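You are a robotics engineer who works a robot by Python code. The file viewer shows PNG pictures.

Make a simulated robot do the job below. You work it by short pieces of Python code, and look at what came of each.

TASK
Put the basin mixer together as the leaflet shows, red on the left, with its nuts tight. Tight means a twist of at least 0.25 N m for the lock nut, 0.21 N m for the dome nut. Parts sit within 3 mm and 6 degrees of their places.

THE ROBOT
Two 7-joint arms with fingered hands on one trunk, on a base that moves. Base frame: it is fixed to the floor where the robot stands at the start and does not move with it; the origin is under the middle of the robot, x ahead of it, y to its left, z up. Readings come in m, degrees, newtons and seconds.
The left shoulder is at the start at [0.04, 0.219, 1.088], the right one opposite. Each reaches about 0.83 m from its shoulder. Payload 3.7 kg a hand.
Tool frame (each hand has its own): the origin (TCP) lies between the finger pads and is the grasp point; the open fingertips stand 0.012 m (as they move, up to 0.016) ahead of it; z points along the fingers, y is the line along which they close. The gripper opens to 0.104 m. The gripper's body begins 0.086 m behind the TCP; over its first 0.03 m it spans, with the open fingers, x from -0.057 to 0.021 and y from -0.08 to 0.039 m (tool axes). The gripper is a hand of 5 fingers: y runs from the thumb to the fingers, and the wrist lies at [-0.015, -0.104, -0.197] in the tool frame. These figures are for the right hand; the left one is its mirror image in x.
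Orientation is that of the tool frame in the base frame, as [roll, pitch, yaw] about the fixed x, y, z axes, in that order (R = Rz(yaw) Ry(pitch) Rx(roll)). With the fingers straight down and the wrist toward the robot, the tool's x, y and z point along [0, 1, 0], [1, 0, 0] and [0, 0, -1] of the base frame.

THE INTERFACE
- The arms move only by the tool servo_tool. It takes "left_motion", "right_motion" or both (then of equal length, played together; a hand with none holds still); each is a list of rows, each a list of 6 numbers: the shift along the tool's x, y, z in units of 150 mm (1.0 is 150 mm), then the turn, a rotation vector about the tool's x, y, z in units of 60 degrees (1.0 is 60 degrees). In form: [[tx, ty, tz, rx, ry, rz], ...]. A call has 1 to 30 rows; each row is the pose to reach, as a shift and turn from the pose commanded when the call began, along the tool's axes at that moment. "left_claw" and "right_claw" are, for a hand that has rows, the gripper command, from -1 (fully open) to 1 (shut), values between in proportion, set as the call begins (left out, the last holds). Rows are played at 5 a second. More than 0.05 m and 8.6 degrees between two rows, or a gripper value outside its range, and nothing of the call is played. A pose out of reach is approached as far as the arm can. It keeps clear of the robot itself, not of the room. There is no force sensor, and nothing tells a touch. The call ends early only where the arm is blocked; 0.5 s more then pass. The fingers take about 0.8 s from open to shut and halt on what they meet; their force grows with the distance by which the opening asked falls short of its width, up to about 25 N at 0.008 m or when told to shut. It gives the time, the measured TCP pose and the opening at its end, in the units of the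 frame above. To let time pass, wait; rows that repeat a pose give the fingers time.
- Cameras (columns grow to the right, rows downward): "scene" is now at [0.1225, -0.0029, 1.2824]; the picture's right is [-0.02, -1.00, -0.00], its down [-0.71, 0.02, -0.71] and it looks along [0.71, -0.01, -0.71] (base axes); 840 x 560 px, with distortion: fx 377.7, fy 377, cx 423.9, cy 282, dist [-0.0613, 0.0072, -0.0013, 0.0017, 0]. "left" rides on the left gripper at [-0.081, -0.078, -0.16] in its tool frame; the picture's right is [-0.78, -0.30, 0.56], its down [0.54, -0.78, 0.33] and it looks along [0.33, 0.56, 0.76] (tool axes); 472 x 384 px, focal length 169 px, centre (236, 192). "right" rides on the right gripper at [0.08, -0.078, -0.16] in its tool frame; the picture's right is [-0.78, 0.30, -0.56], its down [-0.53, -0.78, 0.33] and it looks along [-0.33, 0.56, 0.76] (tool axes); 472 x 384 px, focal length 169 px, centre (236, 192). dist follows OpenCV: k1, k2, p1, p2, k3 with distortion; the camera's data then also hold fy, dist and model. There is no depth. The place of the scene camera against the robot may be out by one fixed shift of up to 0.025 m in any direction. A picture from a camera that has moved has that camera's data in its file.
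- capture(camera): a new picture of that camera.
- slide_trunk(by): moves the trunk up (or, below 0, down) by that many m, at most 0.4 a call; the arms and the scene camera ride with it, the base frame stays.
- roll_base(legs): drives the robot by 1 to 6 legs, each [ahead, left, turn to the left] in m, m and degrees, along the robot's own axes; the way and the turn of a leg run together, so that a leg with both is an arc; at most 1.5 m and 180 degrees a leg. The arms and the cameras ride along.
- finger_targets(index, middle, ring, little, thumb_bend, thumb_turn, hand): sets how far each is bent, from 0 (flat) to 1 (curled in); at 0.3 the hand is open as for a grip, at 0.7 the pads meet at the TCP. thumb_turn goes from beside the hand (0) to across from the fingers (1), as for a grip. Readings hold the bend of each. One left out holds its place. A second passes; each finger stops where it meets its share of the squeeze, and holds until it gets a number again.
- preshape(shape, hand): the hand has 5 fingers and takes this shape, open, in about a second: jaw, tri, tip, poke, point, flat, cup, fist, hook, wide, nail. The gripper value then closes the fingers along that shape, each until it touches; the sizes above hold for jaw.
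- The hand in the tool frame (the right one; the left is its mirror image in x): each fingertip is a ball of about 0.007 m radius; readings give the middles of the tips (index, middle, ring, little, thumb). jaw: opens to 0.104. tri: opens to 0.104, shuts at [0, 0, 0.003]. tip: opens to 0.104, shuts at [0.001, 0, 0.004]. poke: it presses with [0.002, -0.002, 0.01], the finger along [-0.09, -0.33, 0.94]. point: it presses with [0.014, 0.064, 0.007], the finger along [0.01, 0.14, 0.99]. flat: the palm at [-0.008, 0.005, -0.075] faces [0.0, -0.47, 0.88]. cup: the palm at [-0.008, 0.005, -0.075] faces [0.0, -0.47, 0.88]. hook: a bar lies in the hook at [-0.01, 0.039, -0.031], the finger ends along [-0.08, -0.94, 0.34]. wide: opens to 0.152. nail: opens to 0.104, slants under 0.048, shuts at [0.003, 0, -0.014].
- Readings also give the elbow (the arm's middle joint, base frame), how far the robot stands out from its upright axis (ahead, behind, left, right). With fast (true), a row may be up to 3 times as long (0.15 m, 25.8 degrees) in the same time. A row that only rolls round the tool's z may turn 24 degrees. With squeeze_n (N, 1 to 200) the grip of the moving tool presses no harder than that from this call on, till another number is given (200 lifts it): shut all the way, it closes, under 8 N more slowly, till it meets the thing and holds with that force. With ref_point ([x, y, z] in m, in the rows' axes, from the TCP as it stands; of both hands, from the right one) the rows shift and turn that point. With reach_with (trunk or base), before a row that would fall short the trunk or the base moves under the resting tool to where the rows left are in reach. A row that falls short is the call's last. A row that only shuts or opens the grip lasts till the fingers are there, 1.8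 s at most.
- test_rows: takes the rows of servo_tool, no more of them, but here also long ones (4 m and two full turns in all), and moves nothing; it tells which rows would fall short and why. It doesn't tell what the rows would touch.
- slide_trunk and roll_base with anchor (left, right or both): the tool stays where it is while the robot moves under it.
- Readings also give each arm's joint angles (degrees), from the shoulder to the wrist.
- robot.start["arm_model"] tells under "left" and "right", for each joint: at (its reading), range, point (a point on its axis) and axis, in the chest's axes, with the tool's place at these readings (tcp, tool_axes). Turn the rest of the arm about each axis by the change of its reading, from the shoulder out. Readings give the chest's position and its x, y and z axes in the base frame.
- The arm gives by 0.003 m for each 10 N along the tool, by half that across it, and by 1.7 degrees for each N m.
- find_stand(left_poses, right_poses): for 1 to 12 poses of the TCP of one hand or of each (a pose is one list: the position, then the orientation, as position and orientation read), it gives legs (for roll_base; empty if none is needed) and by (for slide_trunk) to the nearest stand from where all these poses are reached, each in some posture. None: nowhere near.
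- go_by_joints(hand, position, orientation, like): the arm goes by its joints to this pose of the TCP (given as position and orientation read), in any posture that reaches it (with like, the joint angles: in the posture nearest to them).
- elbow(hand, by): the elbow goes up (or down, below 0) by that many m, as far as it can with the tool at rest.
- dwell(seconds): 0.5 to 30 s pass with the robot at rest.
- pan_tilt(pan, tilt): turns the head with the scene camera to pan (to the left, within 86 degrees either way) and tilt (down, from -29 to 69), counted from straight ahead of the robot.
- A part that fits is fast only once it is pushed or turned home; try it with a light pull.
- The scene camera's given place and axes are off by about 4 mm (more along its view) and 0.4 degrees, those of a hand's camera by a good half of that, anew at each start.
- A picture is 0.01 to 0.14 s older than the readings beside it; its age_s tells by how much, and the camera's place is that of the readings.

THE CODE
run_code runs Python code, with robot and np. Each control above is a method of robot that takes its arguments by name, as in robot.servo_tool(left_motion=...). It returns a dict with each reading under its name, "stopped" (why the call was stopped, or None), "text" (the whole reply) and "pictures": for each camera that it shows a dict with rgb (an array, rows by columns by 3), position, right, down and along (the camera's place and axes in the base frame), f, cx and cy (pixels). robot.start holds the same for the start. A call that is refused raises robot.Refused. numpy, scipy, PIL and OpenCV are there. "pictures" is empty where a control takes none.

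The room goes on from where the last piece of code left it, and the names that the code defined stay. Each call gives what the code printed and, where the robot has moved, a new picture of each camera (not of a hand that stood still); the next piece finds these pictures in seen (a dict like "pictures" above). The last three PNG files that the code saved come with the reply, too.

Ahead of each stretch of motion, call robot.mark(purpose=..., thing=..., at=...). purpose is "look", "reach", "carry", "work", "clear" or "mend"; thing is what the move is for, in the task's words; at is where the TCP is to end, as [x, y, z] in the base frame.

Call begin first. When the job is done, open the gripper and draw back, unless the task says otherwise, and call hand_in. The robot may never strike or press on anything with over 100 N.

Request:
begin()

```text
The code runs in /workdir/runs/start0.
time_s: 0.0
left_position: [0.5473, 0.1663, 1.0638]
left_orientation: [-179.9, 0.0, 90.0]
left_grip_width: 0.1038
left_shape: jaw
left_bend: [0.3, 0.3, 0.3, 0.3, 0.3, 0.97]
left_fingertips: [[-0.0059, 0.0574, 0.0024], [0.0108, 0.0583, 0.0042], [0.0277, 0.0599, 0.0], [0.0431, 0.0579, -0.02], [0.0005, -0.0586, 0.0019]]
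left_joint angles: [83.0, 30.1, -44.8, 95.9, 52.8, -108.9, 44.1]
left_elbow: [0.3214, 0.366, 1.0661]
right_position: [0.4615, -0.2777, 1.0408]
right_orientation: [-180.0, 0.0, 89.9]
right_grip_width: 0.1038
right_shape: jaw
right_bend: [0.3, 0.3, 0.3, 0.3, 0.3, 0.97]
right_fingertips: [[0.0062, 0.0575, 0.0034], [-0.011, 0.0595, 0.0039], [-0.0284, 0.0593, 0.0006], [-0.0435, 0.0567, -0.0187], [0.0006, -0.0587, 0.002]]
right_joint angles: [74.9, 56.6, -38.4, 116.2, -111.8, 104.8, -135.7]
right_elbow: [0.2254, -0.4745, 1.0552]
trunk travel left (down, up): [-0.325, 0.146]
robot x, y, heading: [-0.0023, -0.001, -0.1]
stands out: [0.624, 0.386, 0.444, 0.557]
chest position: [0.0024, -0.0008, 1.0863]
chest axes: [[1.0, 0.0, -0.002], [0.0, 1.0, 0.0006], [0.002, -0.0006, 1.0]]
head pan, tilt: [-1.2, 45.0]
at 0 s; pictures: scene, right, left
```

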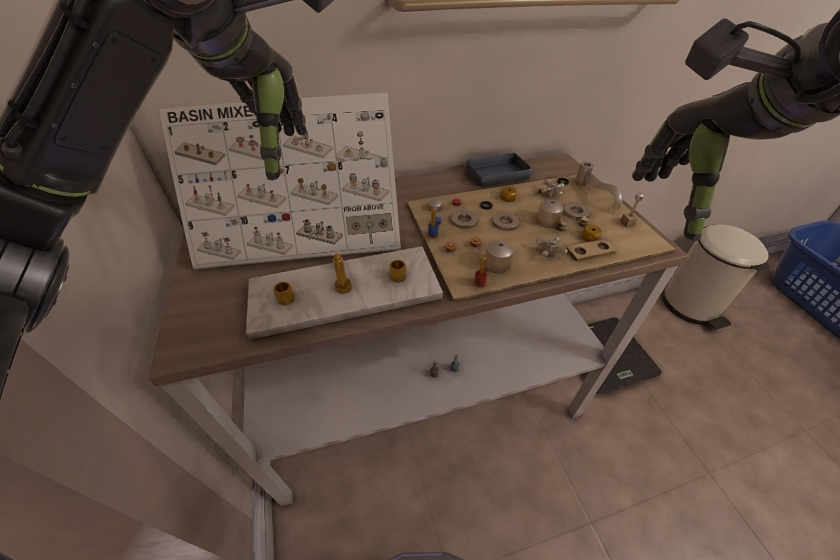

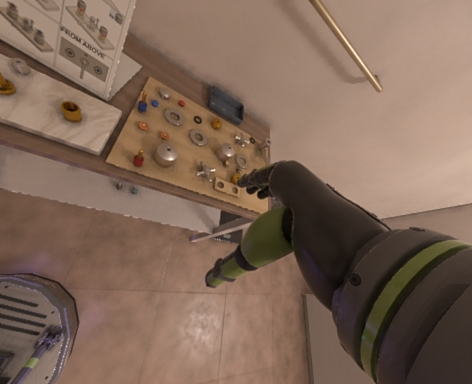

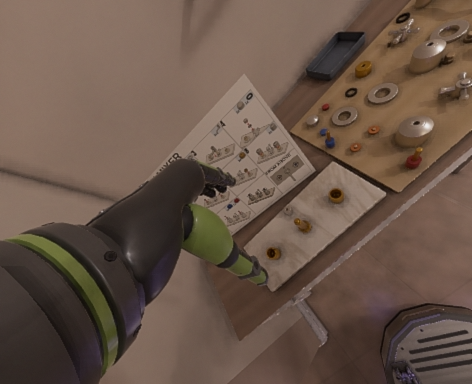

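```python
from PIL import Image
import cv2, os
print(robot.start.keys())
print(robot.start['text'][:300])
pics=robot.start['pictures']
for k,p in pics.items(): print(k,{a:b for a,b in p.items() if a!='rgb'},p['rgb'].shape)
def crop(p,box,s,name):
    im=Image.fromarray(p['rgb'] if isinstance(p,dict) else p).crop(box)
    im=im.resize((int(im.width*s),int(im.height*s)),Image.BICUBIC)
    im.save(name); return im
crop(pics['scene'],(150,85,410,275),6,'a.png')
crop(pics['scene'],(400,140,700,310),5,'b.png')
print(robot.start['arm_model'])
print(os.getcwd(), os.listdir('.'))
```

```text
dict_keys(['stopped', 'text', 'time_s', 'left_position', 'left_orientation', 'left_grip_width', 'left_shape', 'left_bend', 'left_fingertips', 'left_joint angles', 'left_elbow', 'right_position', 'right_orientation', 'right_grip_width', 'right_shape', 'right_bend', 'right_fingertips', 'right_joint angles', 'right_elbow', 'trunk travel left (down, up)', 'robot x, y, heading', 'stands out', 'chest position', 'chest axes', 'head pan, tilt', 'pictures', 'arm_model'])
time_s: 0.0
left_position: [0.5473, 0.1663, 1.0638]
left_orientation: [-179.9, 0.0, 90.0]
left_grip_width: 0.1038
left_shape: jaw
left_bend: [0.3, 0.3, 0.3, 0.3, 0.3, 0.97]
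left_fingertips: [[-0.0059, 0.0574, 0.0024], [0.0108, 0.0583, 0.0042], [0.0277, 0.0599, 0.0], [0.0431, 0.0579, -0.02], [0.0005,
scene {'position': array([ 0.1225, -0.0029,  1.2824]), 'right': array([-2.070e-02, -9.998e-01, -6.000e-04]), 'down': array([-0.7083,  0.0151, -0.7058]), 'along': array([ 0.7056, -0.0142, -0.7084]), 'f': 377.7, 'cx': 423.9, 'cy': 282.0, 'fy': 377.0, 'dist': array([-0.0613,  0.0072, -0.0013,  0.0017,  0.    ]), 'model': 'radial', 'age_s': 0.09} (560, 840, 3)
right {'position': array([ 0.3829, -0.1981,  1.2006]), 'right': array([ 0.2968, -0.7761,  0.5564]), 'down': array([-0.7772, -0.5348, -0.3313]), 'along': array([ 0.5547, -0.3341, -0.762 ]), 'f': 169.4, 'cx': 236.0, 'cy': 192.0, 'age_s': 0.069} (384, 472, 3)
left {'position': array([0.47  , 0.0845, 1.2218]), 'right': array([-0.2962, -0.7765, -0.5562]), 'down': array([-0.7766,  0.5348, -0.333 ]), 'along': array([ 0.556 ,  0.3333, -0.7614]), 'f': 169.4, 'cx': 236.0, 'cy': 192.0, 'age_s': 0.078} (384, 472, 3)
{'left': {'at': [82.95, 30.06, -44.81, 95.87, 52.79, -108.9, 44.07], 'range': [[-66.0, 170.0], [-23.0, 147.0], [-147.0, 147.0], [2.0, 144.0], [-164.0, 164.0], [-115.0, 115.0], [-172.0, 172.0]], 'point': [[0.0378, 0.1513, 0.0006], [0.0378, 0.2198, 0.0005], [0.1196, 0.2675, -0.0094], [0.319, 0.3665, -0.0195], [0.3694, 0.3136, 0.0425], [0.4383, 0.1827, 0.1758], [0.4715, 0.1827, 0.1319]], 'axis': [[0.0, -1.0, 0.0006], [0.1207, 0.0006, 0.9927], [-0.8591, -0.5009, 0.1048], [0.2678, -0.6145, -0.7421], [-0.3459, 0.6576, -0.6693], [-0.5543, -0.7188, -0.4197], [-0.6042, 0.0006, 0.7968]], 'slides': [False, False, False, False, False, False, False], 'tcp': [0.5433, 0.1676, -0.0211], 'tool_axes': [[0.0001, 1.0, -0.0007], [1.0, -0.0001, 0.003], [0.003, -0.0007, -1.0]]}, 'right': {'at': [74.88, 56.63, -38.42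, 116.2, -111.78, 104.79, -135.71], 'range': [[-66.0, 170.0], [-23.0, 147.0], [-147.0, 147.0], [2.0, 144.0], [-164.0, 164.0], [-115.0, 115.0], [-172.0, 172.0]], 'point': [[0.0378, -0.1499, 0.0008], [0.0378, -0.2184, 0.0008], [0.0884, -0.2979, -0.0127], [0.2204, -0.4765, -0.0317], [0.2734, -0.4252, 0.0294], [0.3524, -0.2906, 0.153], [0.3857, -0.2907, 0.1092]], 'axis': [[0.0, -1.0, 0.0006], [-0.2588, -0.0006, -0.9659], [0.5313, -0.8353, -0.1418], [-0.4712, -0.4304, 0.7699], [0.3971, 0.6758, 0.6209], [-0.5565, 0.7153, -0.4227], [0.6043, -0.0007, -0.7968]], 'slides': [False, False, False, False, False, False, False], 'tcp': [0.4575, -0.2758, -0.0439], 'tool_axes': [[0.0, 1.0, -0.001], [1.0, 0.0, 0.0031], [0.0031, -0.001, -1.0]]}}
/workdir/runs/start0 ['now.json', '.link', '.new', 'a.png', '.mark', '.shown', 'printed.txt', 'pics', 'b.png']
at 0 s; pictures: a.png, b.png
```

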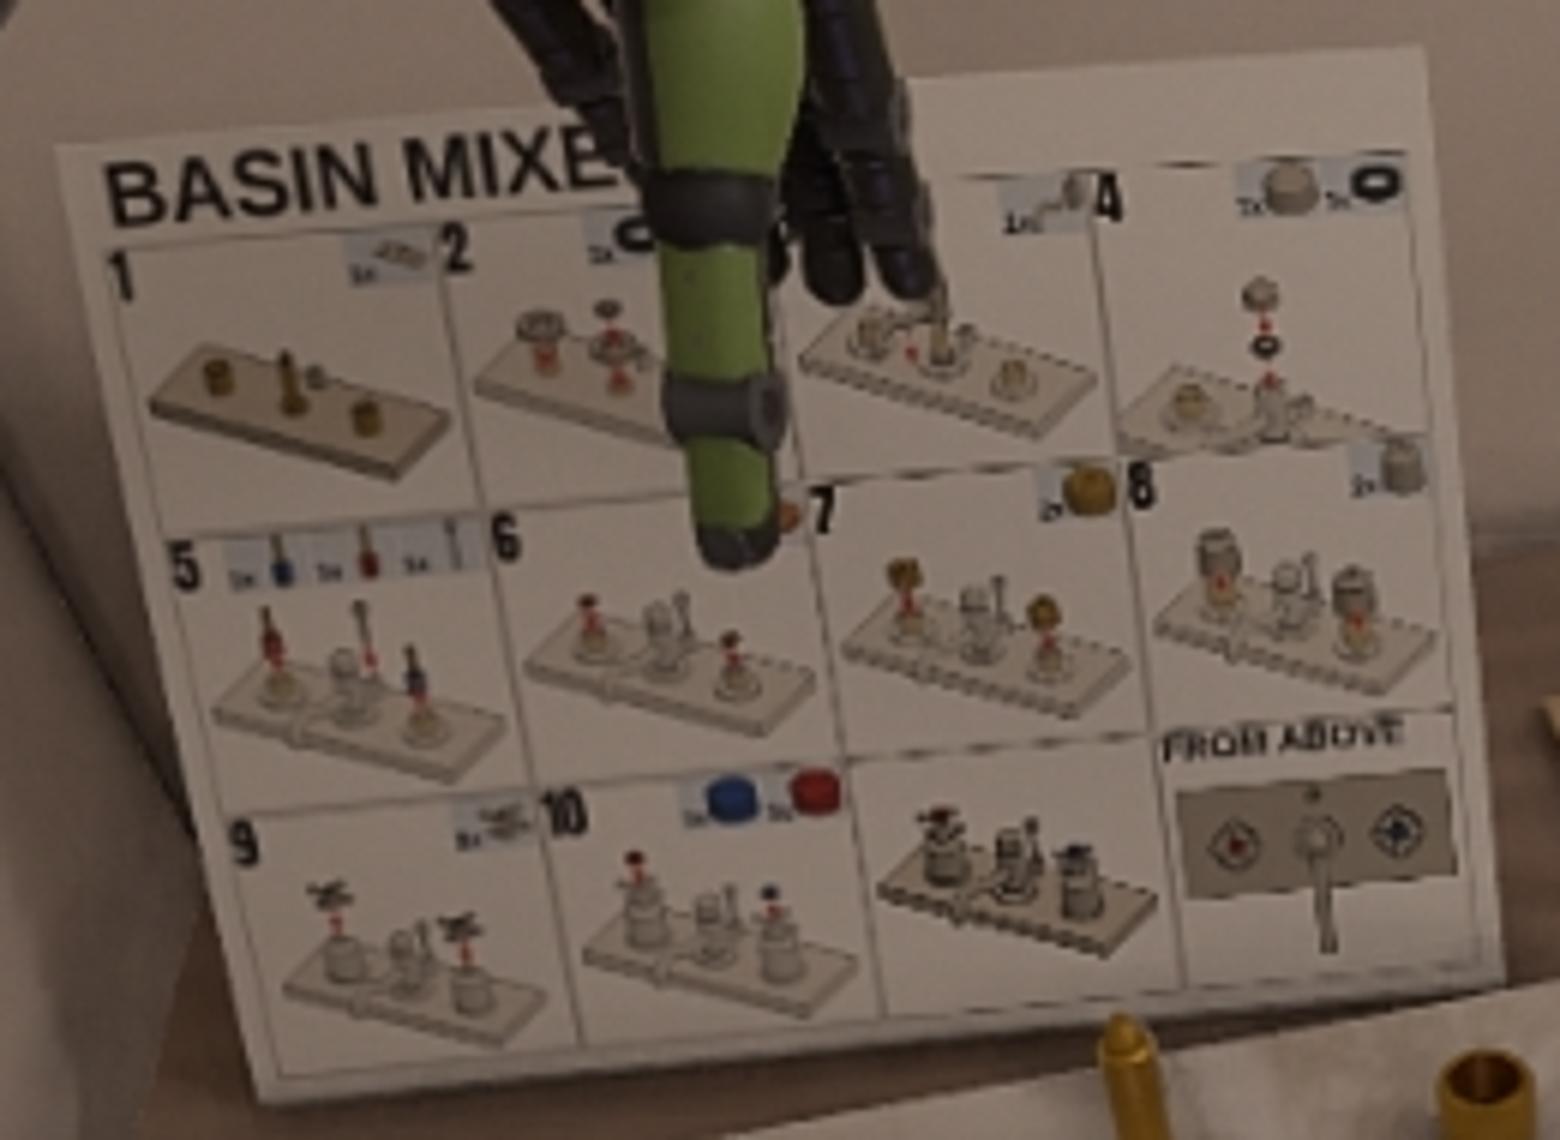

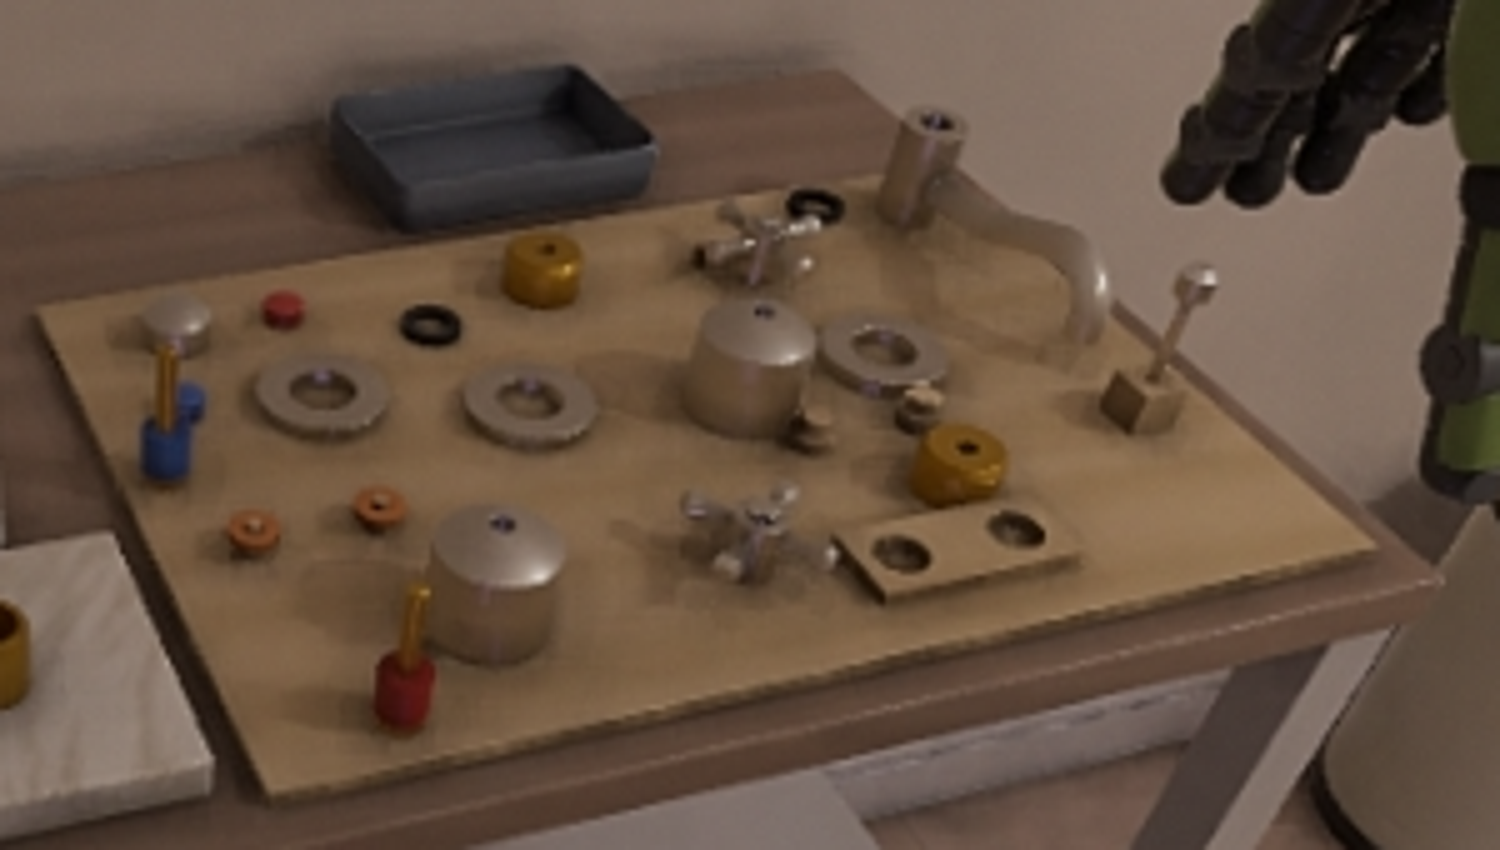

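```python
print(os.listdir('pics'))
crop(pics['left'],(140,60,400,300),5,'a.png')
crop(pics['left'],(290,0,472,200),7,'b.png')
crop(pics['right'],(0,0,290,220),5,'c.png')
```

```text
['001_scene.png', '001_right.png', '000_scene.png', '000_left.json', '001_right.json', '000_left.png', '000_scene.json', '000_right.png', '001_left.png', '001_left.json', '001_scene.json', '000_right.json']
at 0 s; pictures: a.png, b.png, c.png
```

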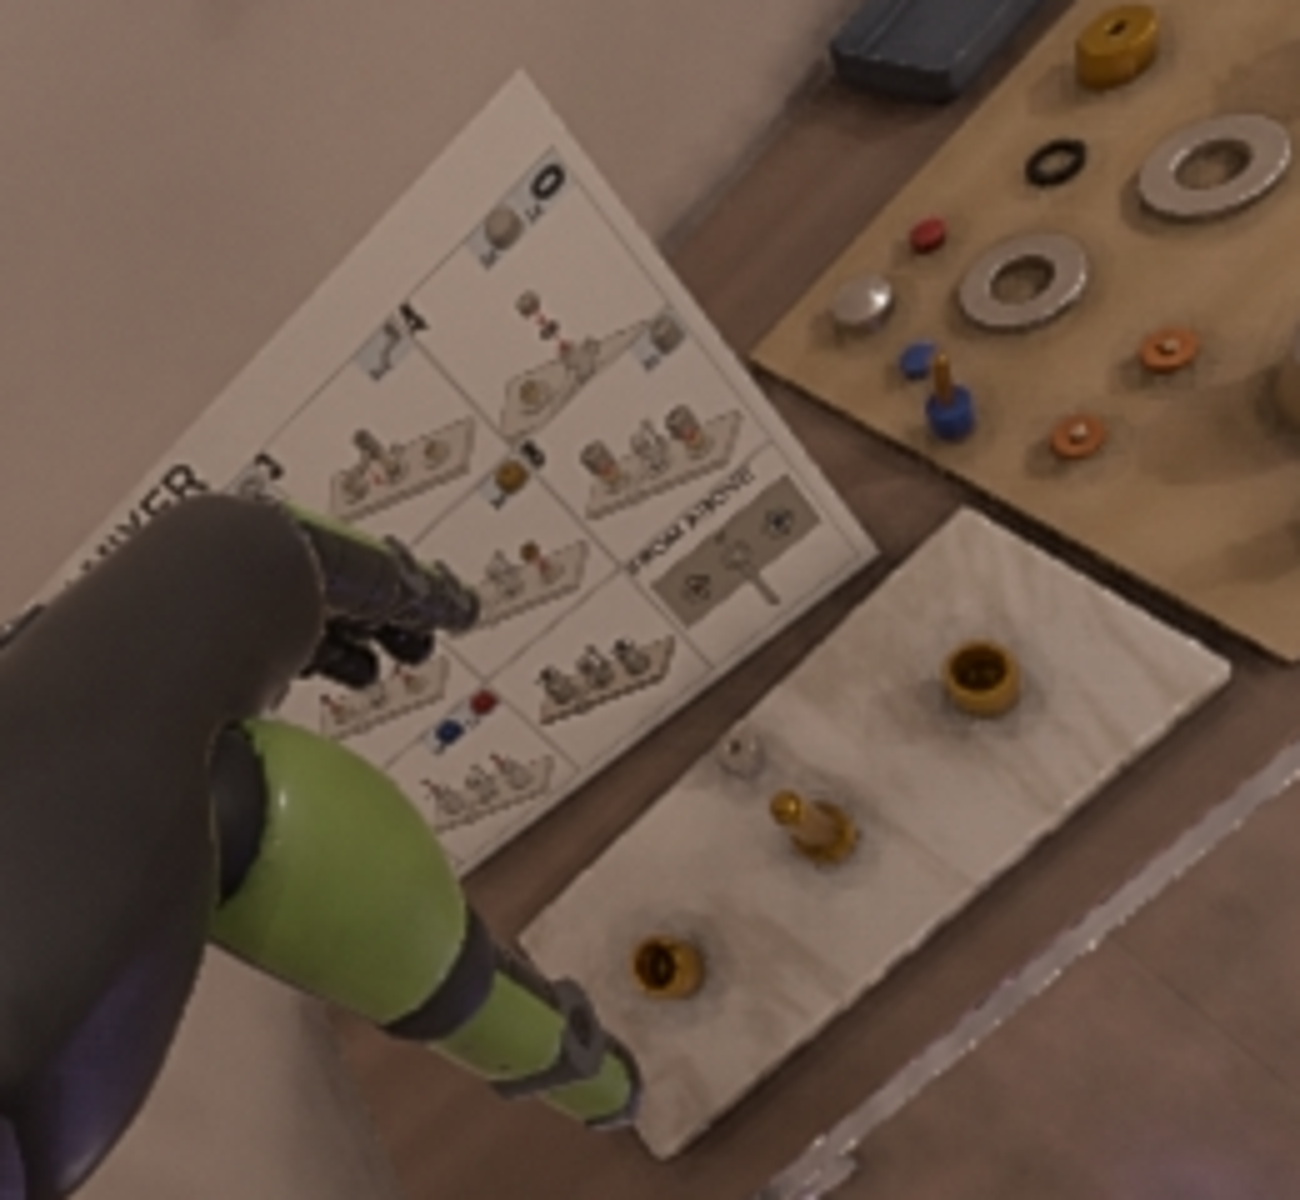

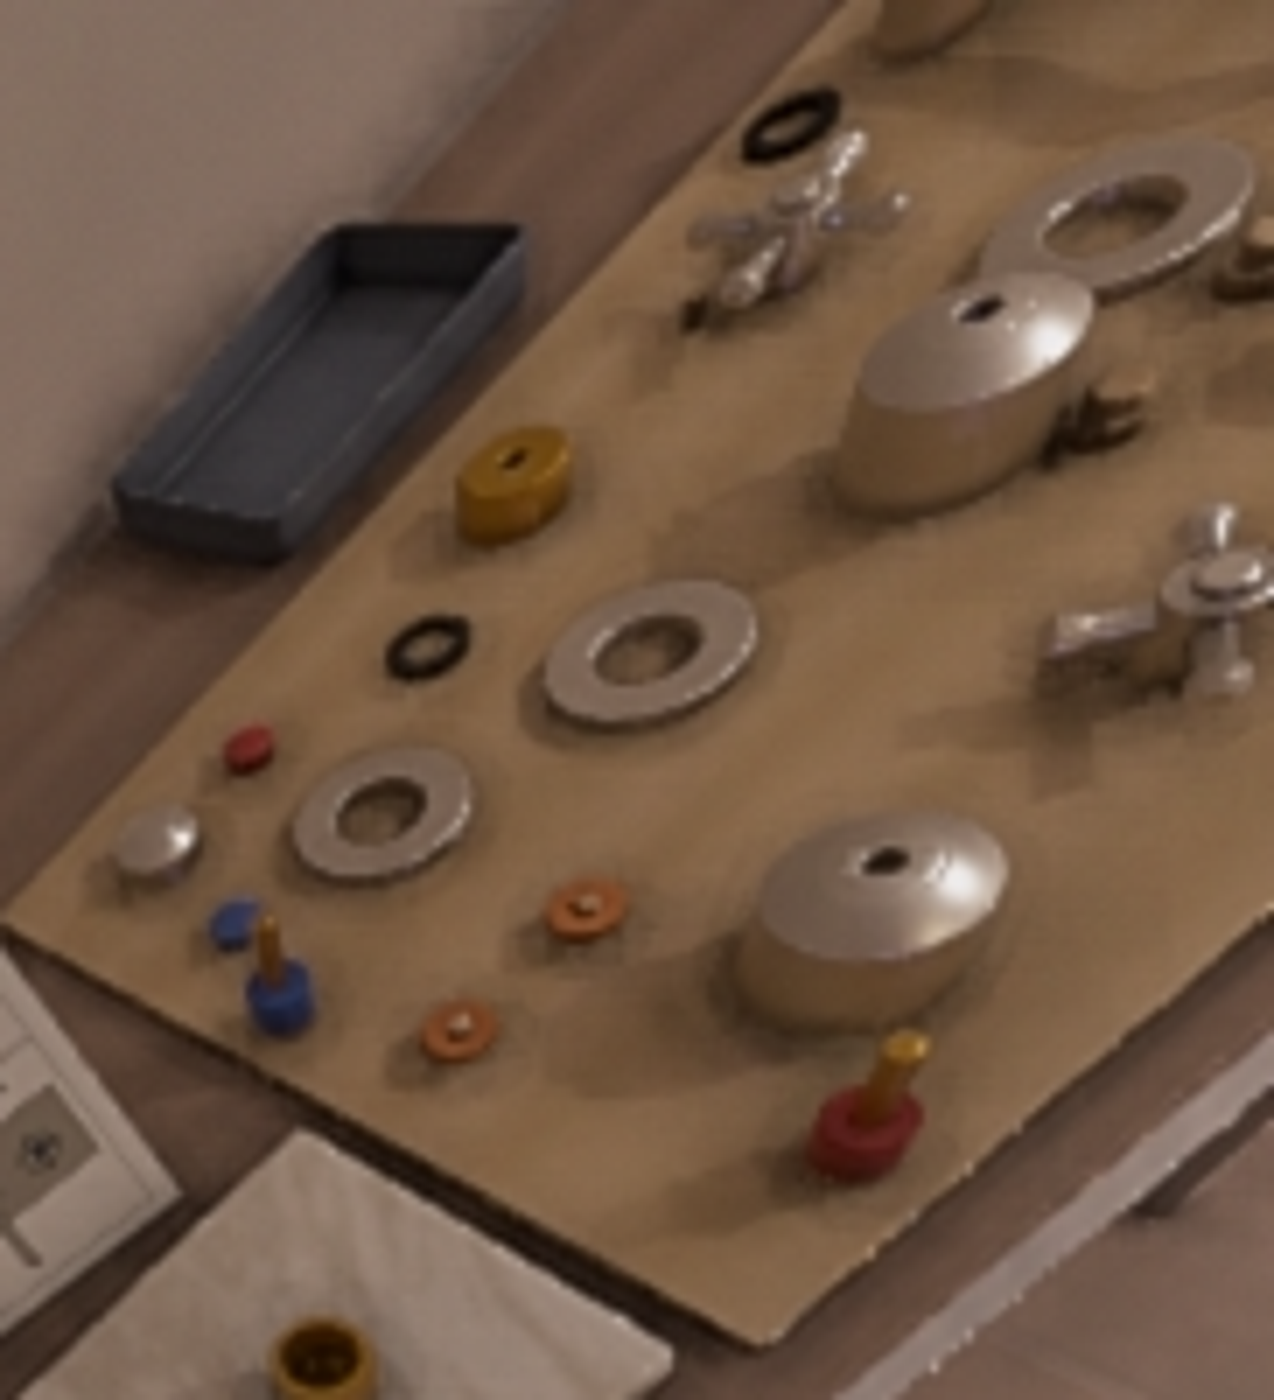

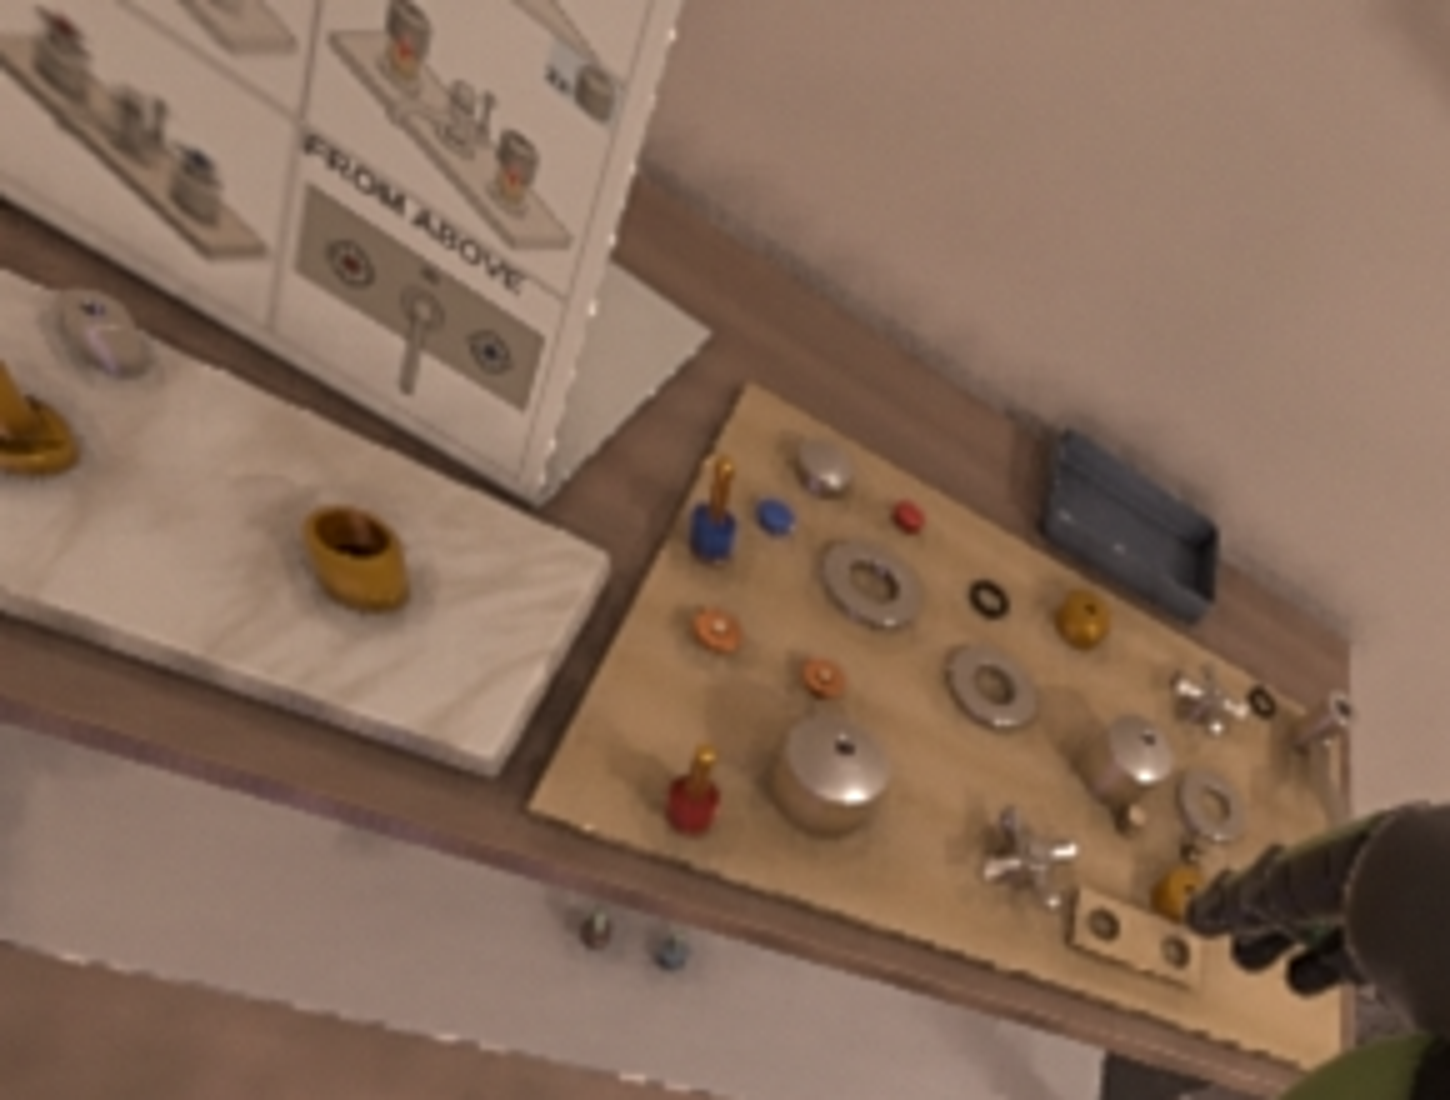

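```python
from scipy.spatial.transform import Rotation as Rot
from scipy.optimize import least_squares
np.set_printoptions(precision=4,suppress=True,linewidth=160)
def Kof(p):
    return np.array([[p['f'],0,p['cx']],[0,p.get('fy',p['f']),p['cy']],[0,0,1.]]), np.array(p.get('dist',np.zeros(5)),float)
def Rof(p):
    M=np.stack([p['right'],p['down'],p['along']],1)
    U,_,Vt=np.linalg.svd(M); return U@Vt
def ray(p,u,v):
    K,d=Kof(p)
    x=cv2.undistortPoints(np.array([[[u,v]]],float),K,d)[0,0]
    r=Rof(p)@np.array([x[0],x[1],1.]); return np.array(p['position']),r/np.linalg.norm(r)
def proj(p,X):
    K,d=Kof(p); X=np.atleast_2d(X)
    c=(X-p['position'])@Rof(p)
    uv=cv2.projectPoints(c.reshape(-1,1,3),np.zeros(3),np.zeros(3),K,d)[0][:,0]
    return uv
def onz(p,u,v,z):
    o,r=ray(p,u,v); return o+r*(z-o[2])/r[2]
def tri(obs):
    A=np.zeros((3,3));b=np.zeros(3)
    for p,u,v in obs:
        o,r=ray(p,u,v);M=np.eye(3)-np.outer(r,r);A+=M;b+=M@o
    X=np.linalg.solve(A,b)
    return X,[np.round(proj(p,X)[0]-[u,v],1) for p,u,v in obs]
S,L,Rr=pics['scene'],pics['left'],pics['right']
def s_(x,y): return (S,400+x/5-.5,140+y/5-.5)
def l_(x,y): return (L,290+x/7-.5,y/7-.5)
def r_(x,y): return (Rr,x/5-.5,y/5-.5)
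pts={'boardNL':[s_(268,793),l_(762,1342),r_(532,806)],
'boardFL':[s_(36,308),l_(3,920),r_(750,382)],
'oring1':[s_(431,325),l_(428,648),r_(989,598)],
'bell1top':[s_(502,523),l_(886,860),r_(845,746)],
'bell2top':[s_(764,312),l_(982,308),r_(1149,737)],
'redcap':[s_(283,305),l_(248,745),r_(909,514)],
'nut1top':[s_(548,249),l_(514,458),r_(1091,607)],
'slabFR':[s_(112,535),l_(303,1133),r_(608,557)],
'slabNR':[s_(213,765),l_(672,1355),r_(500,760)],
'redtip':[s_(420,592),l_(906,1046),r_(705,757)],
'bluetip':[s_(168,350),l_(267,922),r_(722,465)],
}
for k,o in pts.items():
    print(k,*tri(o), 'LR only',tri(o[1:])[0])
```

```text
boardNL [ 0.5628 -0.0609  0.7875] [array([-1.1,  4.7]), array([ 3.6, -1.9]), array([ 0.1, -3.8])] LR only [ 0.5652 -0.06    0.7677]
boardFL [0.8633 0.0233 0.7906] [array([-0.6,  4.3]), array([ 1. , -1.5]), array([ 0.2, -3.3])] LR only [0.8754 0.0265 0.7719]
oring1 [ 0.8454 -0.1551  0.7905] [array([-1.6,  4.5]), array([ 2. , -2.3]), array([ 0.8, -2.4])] LR only [ 0.8557 -0.1564  0.7731]
bell1top [ 0.6494 -0.1494  0.8356] [array([-1.8,  5.1]), array([ 4.1, -3.2]), array([ 0.6, -3.1])] LR only [ 0.6545 -0.1509  0.8185]
bell2top [ 0.7876 -0.2827  0.8344] [array([-2.1,  4.8]), array([ 3.5, -3.8]), array([ 1., -2.])] LR only [ 0.7951 -0.2867  0.8197]
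redcap [ 0.8555 -0.0885  0.7955] [array([-1.3,  4.5]), array([ 1.6, -1.9]), array([ 0.7, -2.8])] LR only [ 0.8663 -0.0881  0.7779]
nut1top [ 0.8814 -0.212   0.8084] [array([-1.9,  4.2]), array([ 2. , -2.6]), array([ 0.9, -1.9])] LR only [ 0.8905 -0.2138  0.7939]
slabFR [ 0.6903 -0.008   0.7984] [array([-1.2,  4.8]), array([ 2.3, -1.9]), array([ 0.1, -3.8])] LR only [ 0.6977 -0.005   0.778 ]
slabNR [ 0.5702 -0.0416  0.7939] [array([-1.2,  4.9]), array([ 3.3, -2.5]), array([-0.4, -3.8])] LR only [ 0.573  -0.0399  0.7733]
redtip [ 0.5969 -0.111   0.848 ] [array([-1.8,  5.9]), array([ 5.2, -2.9]), array([ 0.8, -4.3])] LR only [ 0.6008 -0.1115  0.8289]
bluetip [ 0.7356 -0.0308  0.8525] [array([-1.3,  5.5]), array([ 2.2, -2.1]), array([ 0.6, -4.3])] LR only [ 0.744  -0.0289  0.8345]
at 0 s; pictures: none, as the robot has not moved
```

```python
def adj(p,dp,dr):
    q=dict(p); M=Rot.from_rotvec(dr).as_matrix()@Rof(p)
    q['position']=np.array(p['position'])+dp; q['right'],q['down'],q['along']=M.T; return q
names=list(pts)
X0=np.array([tri(pts[k][1:])[0] for k in names])
def res(x):
    cams=[adj(c,x[6*i:6*i+3],x[6*i+3:6*i+6]) for i,c in enumerate([S,L,Rr])]
    X=x[18:].reshape(-1,3); r=[]
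    for k,P in zip(names,X):
        for c,(p,u,v) in zip(cams,pts[k]): r+=list((proj(c,P)[0]-[u,v])/0.4)
    r+=list(x[0:3]/0.015)+list(x[3:6]/0.005)+list(x[6:9]/0.0015)+list(x[9:12]/0.003)+list(x[12:15]/0.0015)+list(x[15:18]/0.003)
    return np.array(r)
f=least_squares(res,np.r_[np.zeros(18),X0.ravel()])
print(f.x[:18].reshape(3,6),np.sqrt(np.mean(f.fun**2)))
for k,P in zip(names,f.x[18:].reshape(-1,3)): print(k,P)
S1,L1,R1=[adj(c,f.x[6*i:6*i+3],f.x[6*i+3:6*i+6]) for i,c in enumerate([S,L,Rr])]
for n,(u,v,z) in dict(tNL=(149,378,.763),tNR=(688,256,.763),tFR=(567,154,.763),slabNL=(246,334,.778),slabFL=(249,278,.778),stubL=(284,297,.778),stubM=(344,289,.778),stubR=(398,275,.778),leafBL=(194,268,.763),leafBR=(400,248,.763),spout=(581,183,.768),rod=(628,222,.768),base=(428,552,0.25),legL=(286,502,0),legR=(574,416,0)).items(): print(n,onz(S1,u,v,z))
print(tri([(S1,387,92.5),(L1,140+521/5,60+69/5)]))
```

```text
[[-0.0139  0.0055 -0.0182 -0.0025 -0.0034  0.0017]
 [-0.0007  0.0001 -0.0007  0.0007  0.0015  0.0006]
 [ 0.0009 -0.0002  0.0009  0.0011 -0.0002 -0.0022]] 0.4695870690014587
boardNL [ 0.5651 -0.0595  0.7678]
boardFL [0.8772 0.0272 0.77  ]
oring1 [ 0.8564 -0.1567  0.772 ]
bell1top [ 0.6545 -0.1507  0.8179]
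bell2top [ 0.7958 -0.2874  0.8181]
redcap [ 0.8672 -0.0882  0.7767]
nut1top [ 0.8924 -0.2151  0.7912]
slabFR [ 0.6975 -0.0051  0.7783]
slabNR [ 0.5728 -0.0397  0.7741]
redtip [ 0.6009 -0.1111  0.8301]
bluetip [ 0.7442 -0.0288  0.8348]
tNL [0.4078 0.4208 0.763 ]
tNR [ 0.678  -0.5588  0.763 ]
tFR [ 1.1327 -0.4344  0.763 ]
slabNL [0.4812 0.2837 0.778 ]
slabFL [0.6122 0.3192 0.778 ]
stubL [0.5627 0.2406 0.778 ]
stubM [0.5809 0.1362 0.778 ]
stubR [0.6156 0.0402 0.778 ]
leafBL [0.6584 0.4515 0.763 ]
leafBR [0.7119 0.0396 0.763 ]
spout [ 0.9604 -0.4185  0.768 ]
rod [ 0.7905 -0.4728  0.768 ]
base [ 0.2604 -0.0106  0.25  ]
legL [0.431  0.4157 0.    ]
legR [ 0.6935 -0.5418  0.    ]
(array([0.8516, 0.0574, 1.0245]), [array([-0.1,  0.1]), array([ 0. , -0.2])])
at 0 s; pictures: none, as the robot has not moved
```

```python
AM=robot.start['arm_model']
def fk(hand,q,full=False):
    m=AM[hand]; R=np.eye(3); t=np.zeros(3); P=[]
    for i in range(7):
        a=np.array(m['axis'][i]);a/=np.linalg.norm(a); p=np.array(m['point'][i])
        P.append(R@p+t)
        Ri=Rot.from_rotvec(a*np.radians(q[i]-m['at'][i])).as_matrix()
        t=R@(p-Ri@p)+t; R=R@Ri
    Rt=np.array(m['tool_axes']).T
    out=(R@np.array(m['tcp'])+t, R@Rt)
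    return out+(np.array(P),) if full else out
def ik(hand,p,R,q0=None,w=0.002):
    m=AM[hand]; lo,hi=np.array(m['range']).T
    q0=np.array(m['at'] if q0 is None else q0,float)
    def r(q):
        pp,RR=fk(hand,q)
        return np.r_[(pp-p)*100,Rot.from_matrix(RR@R.T).as_rotvec()*20,w*(q-q0)*0.1]
    f=least_squares(r,np.clip(q0,lo+3.1,hi-3.1),bounds=(lo+3,hi-3),max_nfev=60)
    return f.x,np.linalg.norm(f.fun[:6])
def Rdown(yaw):  # fingers down, tool y at azimuth yaw
    return Rot.from_euler('xyz',[180,0,90+yaw],degrees=True).as_matrix()
TH=np.radians(15.5); U=np.array([np.cos(TH),np.sin(TH),0]); V=np.array([-np.sin(TH),np.cos(TH),0]); Z=np.array([0,0,1.])
def uv(P): P=np.array(P); return np.array([P@U,P@V,P[2]])
def W(u,v,z): return u*U+v*V+z*Z
for n,(a,b,z) in dict(skirt1=(272,485,0),skirt2=(274,556,0),bin=(690,322,0),scale=(600,395,0),shelf=(430,412,0.2)).items(): print(n,uv(onz(S1,a,b,z)))
T={'L':(0.596,0.081,.80),'M':(0.596,-0.024,.85),'R':(0.596,-0.126,.80),'spout':(.814,-.66,.81),'rod':(.635,-.667,.83),'redc':(.55,-.27,.8),'dome':(.82,-.24,.78)}
for (bu,bv,bz) in [(0.15,-0.17,1.086),(0.15,-0.17,0.99)]:
    print(bu,bv,bz)
    for n,t in T.items():
        s=''
        for yaw in range(-90,151,15):
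            q,e=ik('right',np.array(t)-[bu,bv,bz],Rdown(yaw))
            s+=' %4d'%yaw if e<0.05 else '    .'
        print('%6s'%n,s)
```

```text
skirt1 [0.5884 0.3254 0.    ]
skirt2 [0.3906 0.3274 0.    ]
bin [ 0.7469 -1.4412  0.    ]
scale [ 0.5664 -0.8451  0.    ]
shelf [ 0.5952 -0.1933  0.2   ]
0.15 -0.17 1.086
     L     .    .    .    .    .    .    .    .   30   45   60    .    .    .    .    .    .
     M     .    .    .    .  -30  -15    0   15   30   45   60    .    .    .    .    .    .
     R   -90  -75  -60  -45  -30  -15    0   15   30   45   60    .    .    .    .    .    .
 spout     .    .  -60  -45  -30  -15    .    .    .    .    .    .    .    .    .    .    .
   rod   -90  -75  -60  -45  -30  -15    0    .    .    .   60    .    .    .    .    .    .
  redc   -90  -75  -60  -45  -30  -15    0   15   30   45   60    .    .    .    .    .    .
  dome     .    .    .  -45  -30  -15    0   15    .    .    .    .    .    .    .    .    .
0.15 -0.17 0.99
     L     .    .    .    .    .    .    .    .   30   45   60    .    .    .    .    .    .
     M     .    .    .    .  -30  -15    0   15   30   45   60    .    .    .    .    .    .
     R   -90  -75  -60  -45  -30  -15    0   15   30   45   60    .    .    .    .    .    .
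 spout     .  -75  -60  -45  -30  -15    .    .    .    .    .    .    .    .    .    .    .
   rod   -90  -75  -60  -45  -30  -15    .    .    .   45   60   75    .    .    .    .    .
  redc   -90  -75  -60  -45  -30  -15    0   15   30   45   60    .    .    .    .    .    .
  dome     .    .    .  -45  -30  -15    0   15   30    .    .    .    .    .    .    .    .
at 0 s; pictures: none, as the robot has not moved
```

```python
qA=np.array(AM['right']['at']); qB=qA.copy(); qB[4]+=180; qB[5]*=-1; qB[6]+=180
print(fk('right',qB)[0],fk('right',qA)[0])
for (bu,bv,bz) in [(0.21,-0.15,1.086),(0.21,-0.15,0.99)]:
  for q0,nm in ((qA,'A'),(qB,'B')):
    print(bu,bv,bz,nm)
    for n,t in T.items():
        s=''
        for yaw in range(-90,151,15):
            q,e=ik('right',np.array(t)-[bu,bv,bz],Rdown(yaw),q0)
            s+=' %4d'%yaw if e<0.05 else '    .'
        print('%6s'%n,s)
for yaw in range(-60,100,15):
    q,e=ik('right',np.array(T['R'])-[.21,-.15,1.086],Rdown(yaw),qA); print(yaw,q.round(),round(e,2),fk('right',q,True)[2][3]+[.21,-.15,1.086])
print(uv(tri([(L1,440,305),(R1,38,274)])[0]))
```

```text
[ 0.4575 -0.2758 -0.0439] [ 0.4575 -0.2758 -0.0439]
0.21 -0.15 1.086 A
     L     .    .    .    .    .    .    .   15   30   45   60   75    .    .    .    .    .
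     M     .    .    .  -45  -30  -15    0   15   30   45   60   75    .  105    .    .    .
     R   -90  -75  -60  -45  -30  -15    0   15   30   45   60   75    .    .    .    .    .
 spout   -90  -75  -60  -45  -30  -15    .    .    .    .    .    .    .    .    .    .    .
   rod   -90  -75  -60  -45  -30  -15    .    .   30   45   60   75    .    .    .    .    .
  redc   -90  -75  -60  -45  -30  -15    .    .    .   45   60    .    .    .    .    .    .
  dome     .  -75  -60  -45  -30  -15    0   15   30    .    .    .    .    .    .    .    .
0.21 -0.15 1.086 B
     L     .    .    .    .    .    .    .   15   30   45   60   75   90  105  120    .    .
     M     .    .    .  -45  -30  -15    0   15   30   45   60   75   90  105  120  135  150
     R     .    .  -60  -45  -30  -15    0   15   30   45   60   75   90  105  120  135  150
 spout   -90  -75  -60  -45  -30  -15    0   15   30    .    .    .    .    .    .    .    .
   rod   -90  -75  -60  -45  -30  -15    0   15   30   45   60   75   90  105  120  135  150
  redc     .    .  -60  -45  -30  -15    .    .    .   45   60   75   90  105  120  135  150
  dome     .  -75  -60  -45  -30  -15    0   15   30   45   60   75   90    .    .    .    .
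0.21 -0.15 0.99 A
     L     .    .    .    .    .    .    .   15   30   45   60   75    .    .    .    .    .
     M     .    .    .  -45  -30  -15    0   15   30   45   60   75    .    .  120  135    .
     R   -90  -75  -60  -45  -30  -15    0   15   30   45   60    .    .    .    .    .    .
 spout   -90  -75  -60  -45  -30  -15    .    .    .    .    .    .    .    .    .    .    .
   rod   -90  -75  -60  -45  -30  -15    .    .   30   45   60   75   90  105    .    .    .
  redc   -90  -75  -60  -45  -30    .    .    .    .    .   60    .    .    .    .    .    .
  dome   -90  -75  -60  -45  -30  -15    0   15   30    .    .    .    .    .    .    .    .
0.21 -0.15 0.99 B
     L     .    .    .    .    .    .    .   15   30   45   60   75   90  105  120    .    .
     M     .    .    .  -45  -30  -15    0   15   30   45   60   75   90  105  120  135  150
     R   -90  -75  -60  -45  -30  -15    0   15   30   45   60   75   90  105  120  135  150
 spout   -90  -75  -60  -45  -30  -15    0   15   30    .    .    .    .    .    .    .    .
   rod   -90  -75  -60  -45  -30  -15    0   15   30   45   60   75   90  105    .    .    .
  redc   -90  -75  -60  -45  -30    .    .    .    .    .   60   75   90  105  120  135  150
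  dome   -90  -75  -60  -45  -30  -15    0   15   30   45   60   75   90    .    .    .    .
-60 [  87.   -4. -103.   95. -107.  112.  -21.] 0.0 [ 0.5621 -0.3271  1.064 ]
-45 [  84.   -0. -101.  103. -118.  112.  -33.] 0.0 [ 0.5627 -0.347   1.0495]
-30 [  79.    4.  -97.  109. -130.  112.  -49.] 0.0 [ 0.559  -0.3727  1.0225]
-15 [  78.    9.  -97.  115. -137.  106.  -62.] 0.0 [ 0.5567 -0.3987  1.0186]
0 [  74.   15.  -94.  119. -143.   99.  -78.] 0.0 [ 0.5482 -0.4289  1.0026]
15 [  77.   20.  -97.  121. -143.   86.  -90.] 0.0 [ 0.5452 -0.4566  1.0177]
30 [  74.   25.  -92.  122. -142.   77. -108.] 0.0 [ 0.5319 -0.484   1.0036]
45 [  66.   28.  -83.  121. -137.   70. -132.] 0.0 [ 0.5122 -0.5021  0.9719]
60 [  66.   31.  -82.  117. -126.   62. -152.] 0.0 [ 0.5086 -0.5127  0.9764]
75 [  83.   31.  -99.  112. -107.   44. -169.] 0.0 [ 0.5275 -0.5143  1.0483]
90 [ 117.   10. -144.  108. -161.   -8. -101.] 1.03 [ 0.5347 -0.4123  1.2163]
[ 0.2819 -0.1163  0.391 ]
at 0 s; pictures: none, as the robot has not moved
```

```python
def az(p,u,v):
    o,r=ray(p,u,v); return uv(o)[:2],uv(r)[:2]/np.linalg.norm(r[:2])
for a in [(S1,133,132),(S1,180,215),(L1,3,169),(L1,100,203)]: print(az(*a))
o1,d1=az(S1,133,132);o2,d2=az(L1,3,169)
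t=np.linalg.solve(np.c_[d1,-d2],o2-o1);print(o1+t[0]*d1)
im=crop(S,(0,250,480,560),3,'a.png')
im=crop(L,(150,200,472,384),4,'b.png')
```

```text
(array([ 0.1053, -0.0266]), array([0.925 , 0.3799]))
(array([ 0.1053, -0.0266]), array([0.928 , 0.3726]))
(array([ 0.4748, -0.0439]), array([0.8119, 0.5838]))
(array([ 0.4748, -0.0439]), array([0.7912, 0.6115]))
[1.023  0.3503]
at 0 s; pictures: a.png, b.png
```

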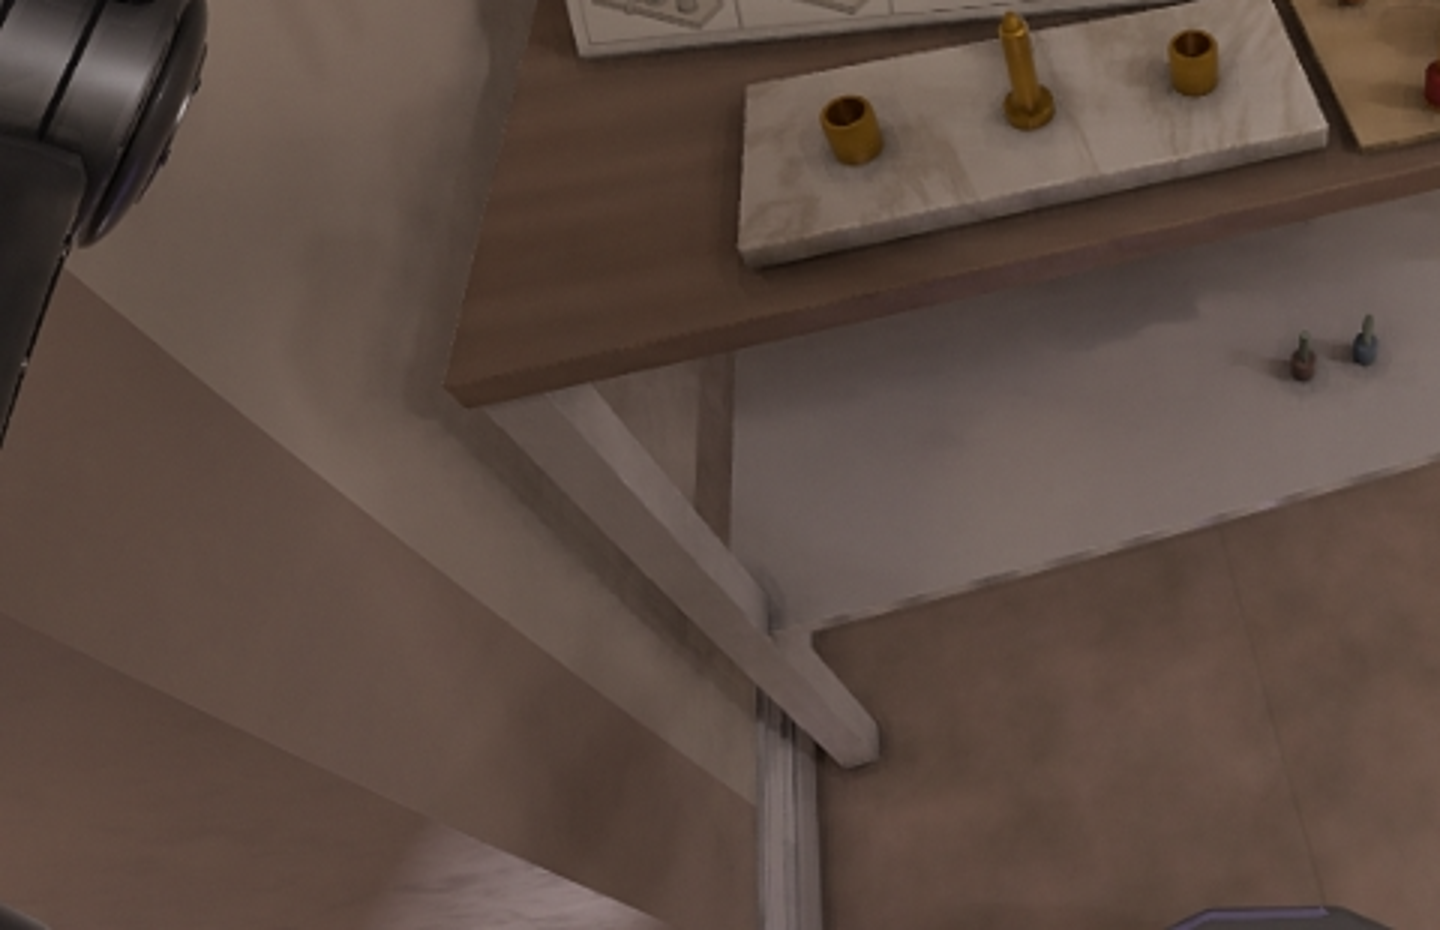

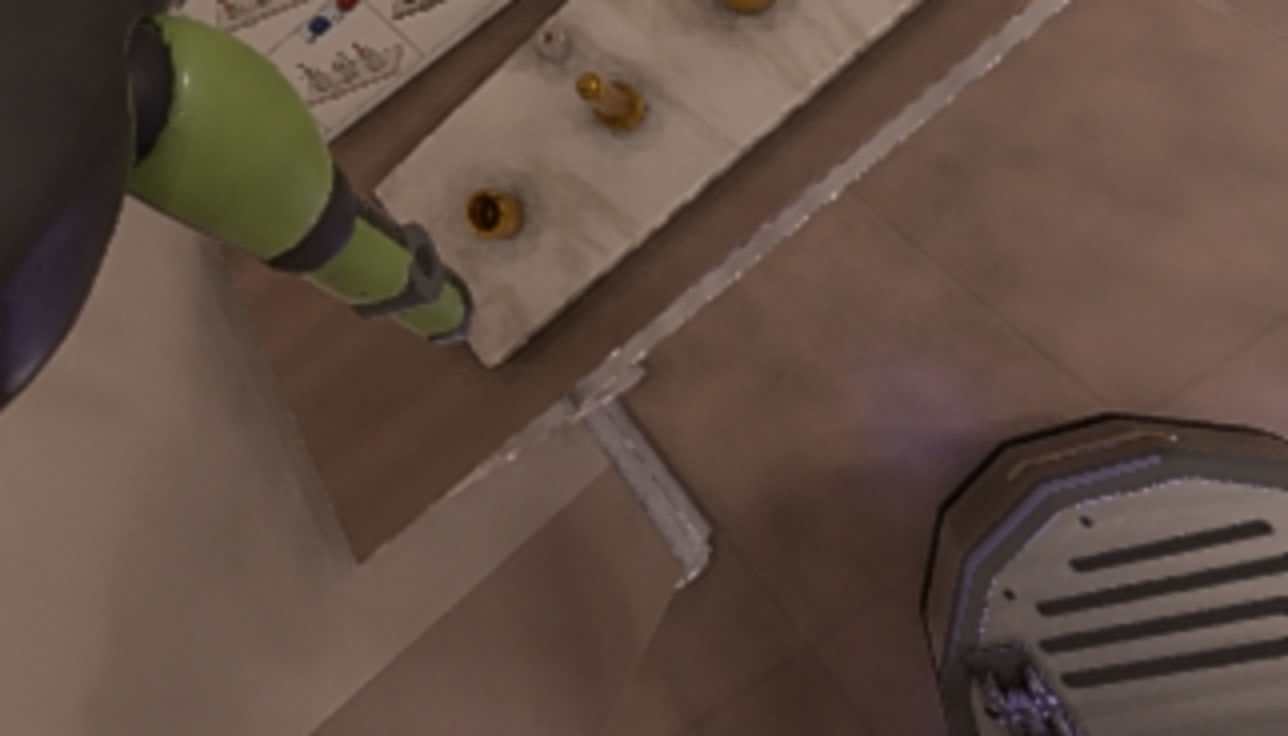

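```python
robot.mark(purpose="reach",thing="basin mixer parts",at=[0.745,-0.23,1.04])
r=robot.roll_base(legs=[[0.216,-0.108,15.6]])
print(r['text'])
```

```text
time_s: 2.4
left_position: [0.714, 0.2297, 1.0638]
left_orientation: [-179.9, -0.1, 105.5]
left_grip_width: 0.1038
left_shape: jaw
left_bend: [0.3, 0.3, 0.3, 0.3, 0.3, 0.97]
left_fingertips: [[-0.0059, 0.0574, 0.0024], [0.0108, 0.0583, 0.0042], [0.0277, 0.0599, 0.0], [0.0431, 0.0579, -0.02], [0.0005, -0.0586, 0.0019]]
left_joint angles: [83.0, 30.1, -44.8, 95.8, 52.8, -108.9, 44.0]
left_elbow: [0.444, 0.3631, 1.0681]
right_position: [0.7489, -0.2208, 1.0406]
right_orientation: [-179.9, -0.1, 105.5]
right_grip_width: 0.1038
right_shape: jaw
right_bend: [0.3, 0.3, 0.3, 0.3, 0.3, 0.97]
right_fingertips: [[0.0062, 0.0575, 0.0034], [-0.011, 0.0595, 0.0039], [-0.0284, 0.0593, 0.0006], [-0.0435, 0.0567, -0.0187], [0.0006, -0.0587, 0.002]]
right_joint angles: [74.9, 56.6, -38.4, 116.2, -111.7, 104.8, -135.7]
right_elbow: [0.5711, -0.4773, 1.0578]
trunk travel left (down, up): [-0.325, 0.146]
robot x, y, heading: [0.2267, -0.0777, 15.6]
stands out: [0.624, 0.386, 0.444, 0.557]
chest position: [0.2331, -0.0769, 1.0881]
chest axes: [[0.9635, 0.2676, -0.002], [-0.2676, 0.9635, 0.0006], [0.0021, -0.0001, 1.0]]
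head pan, tilt: [-1.2, 45.0]
at 2 s; pictures: scene, right, left
```

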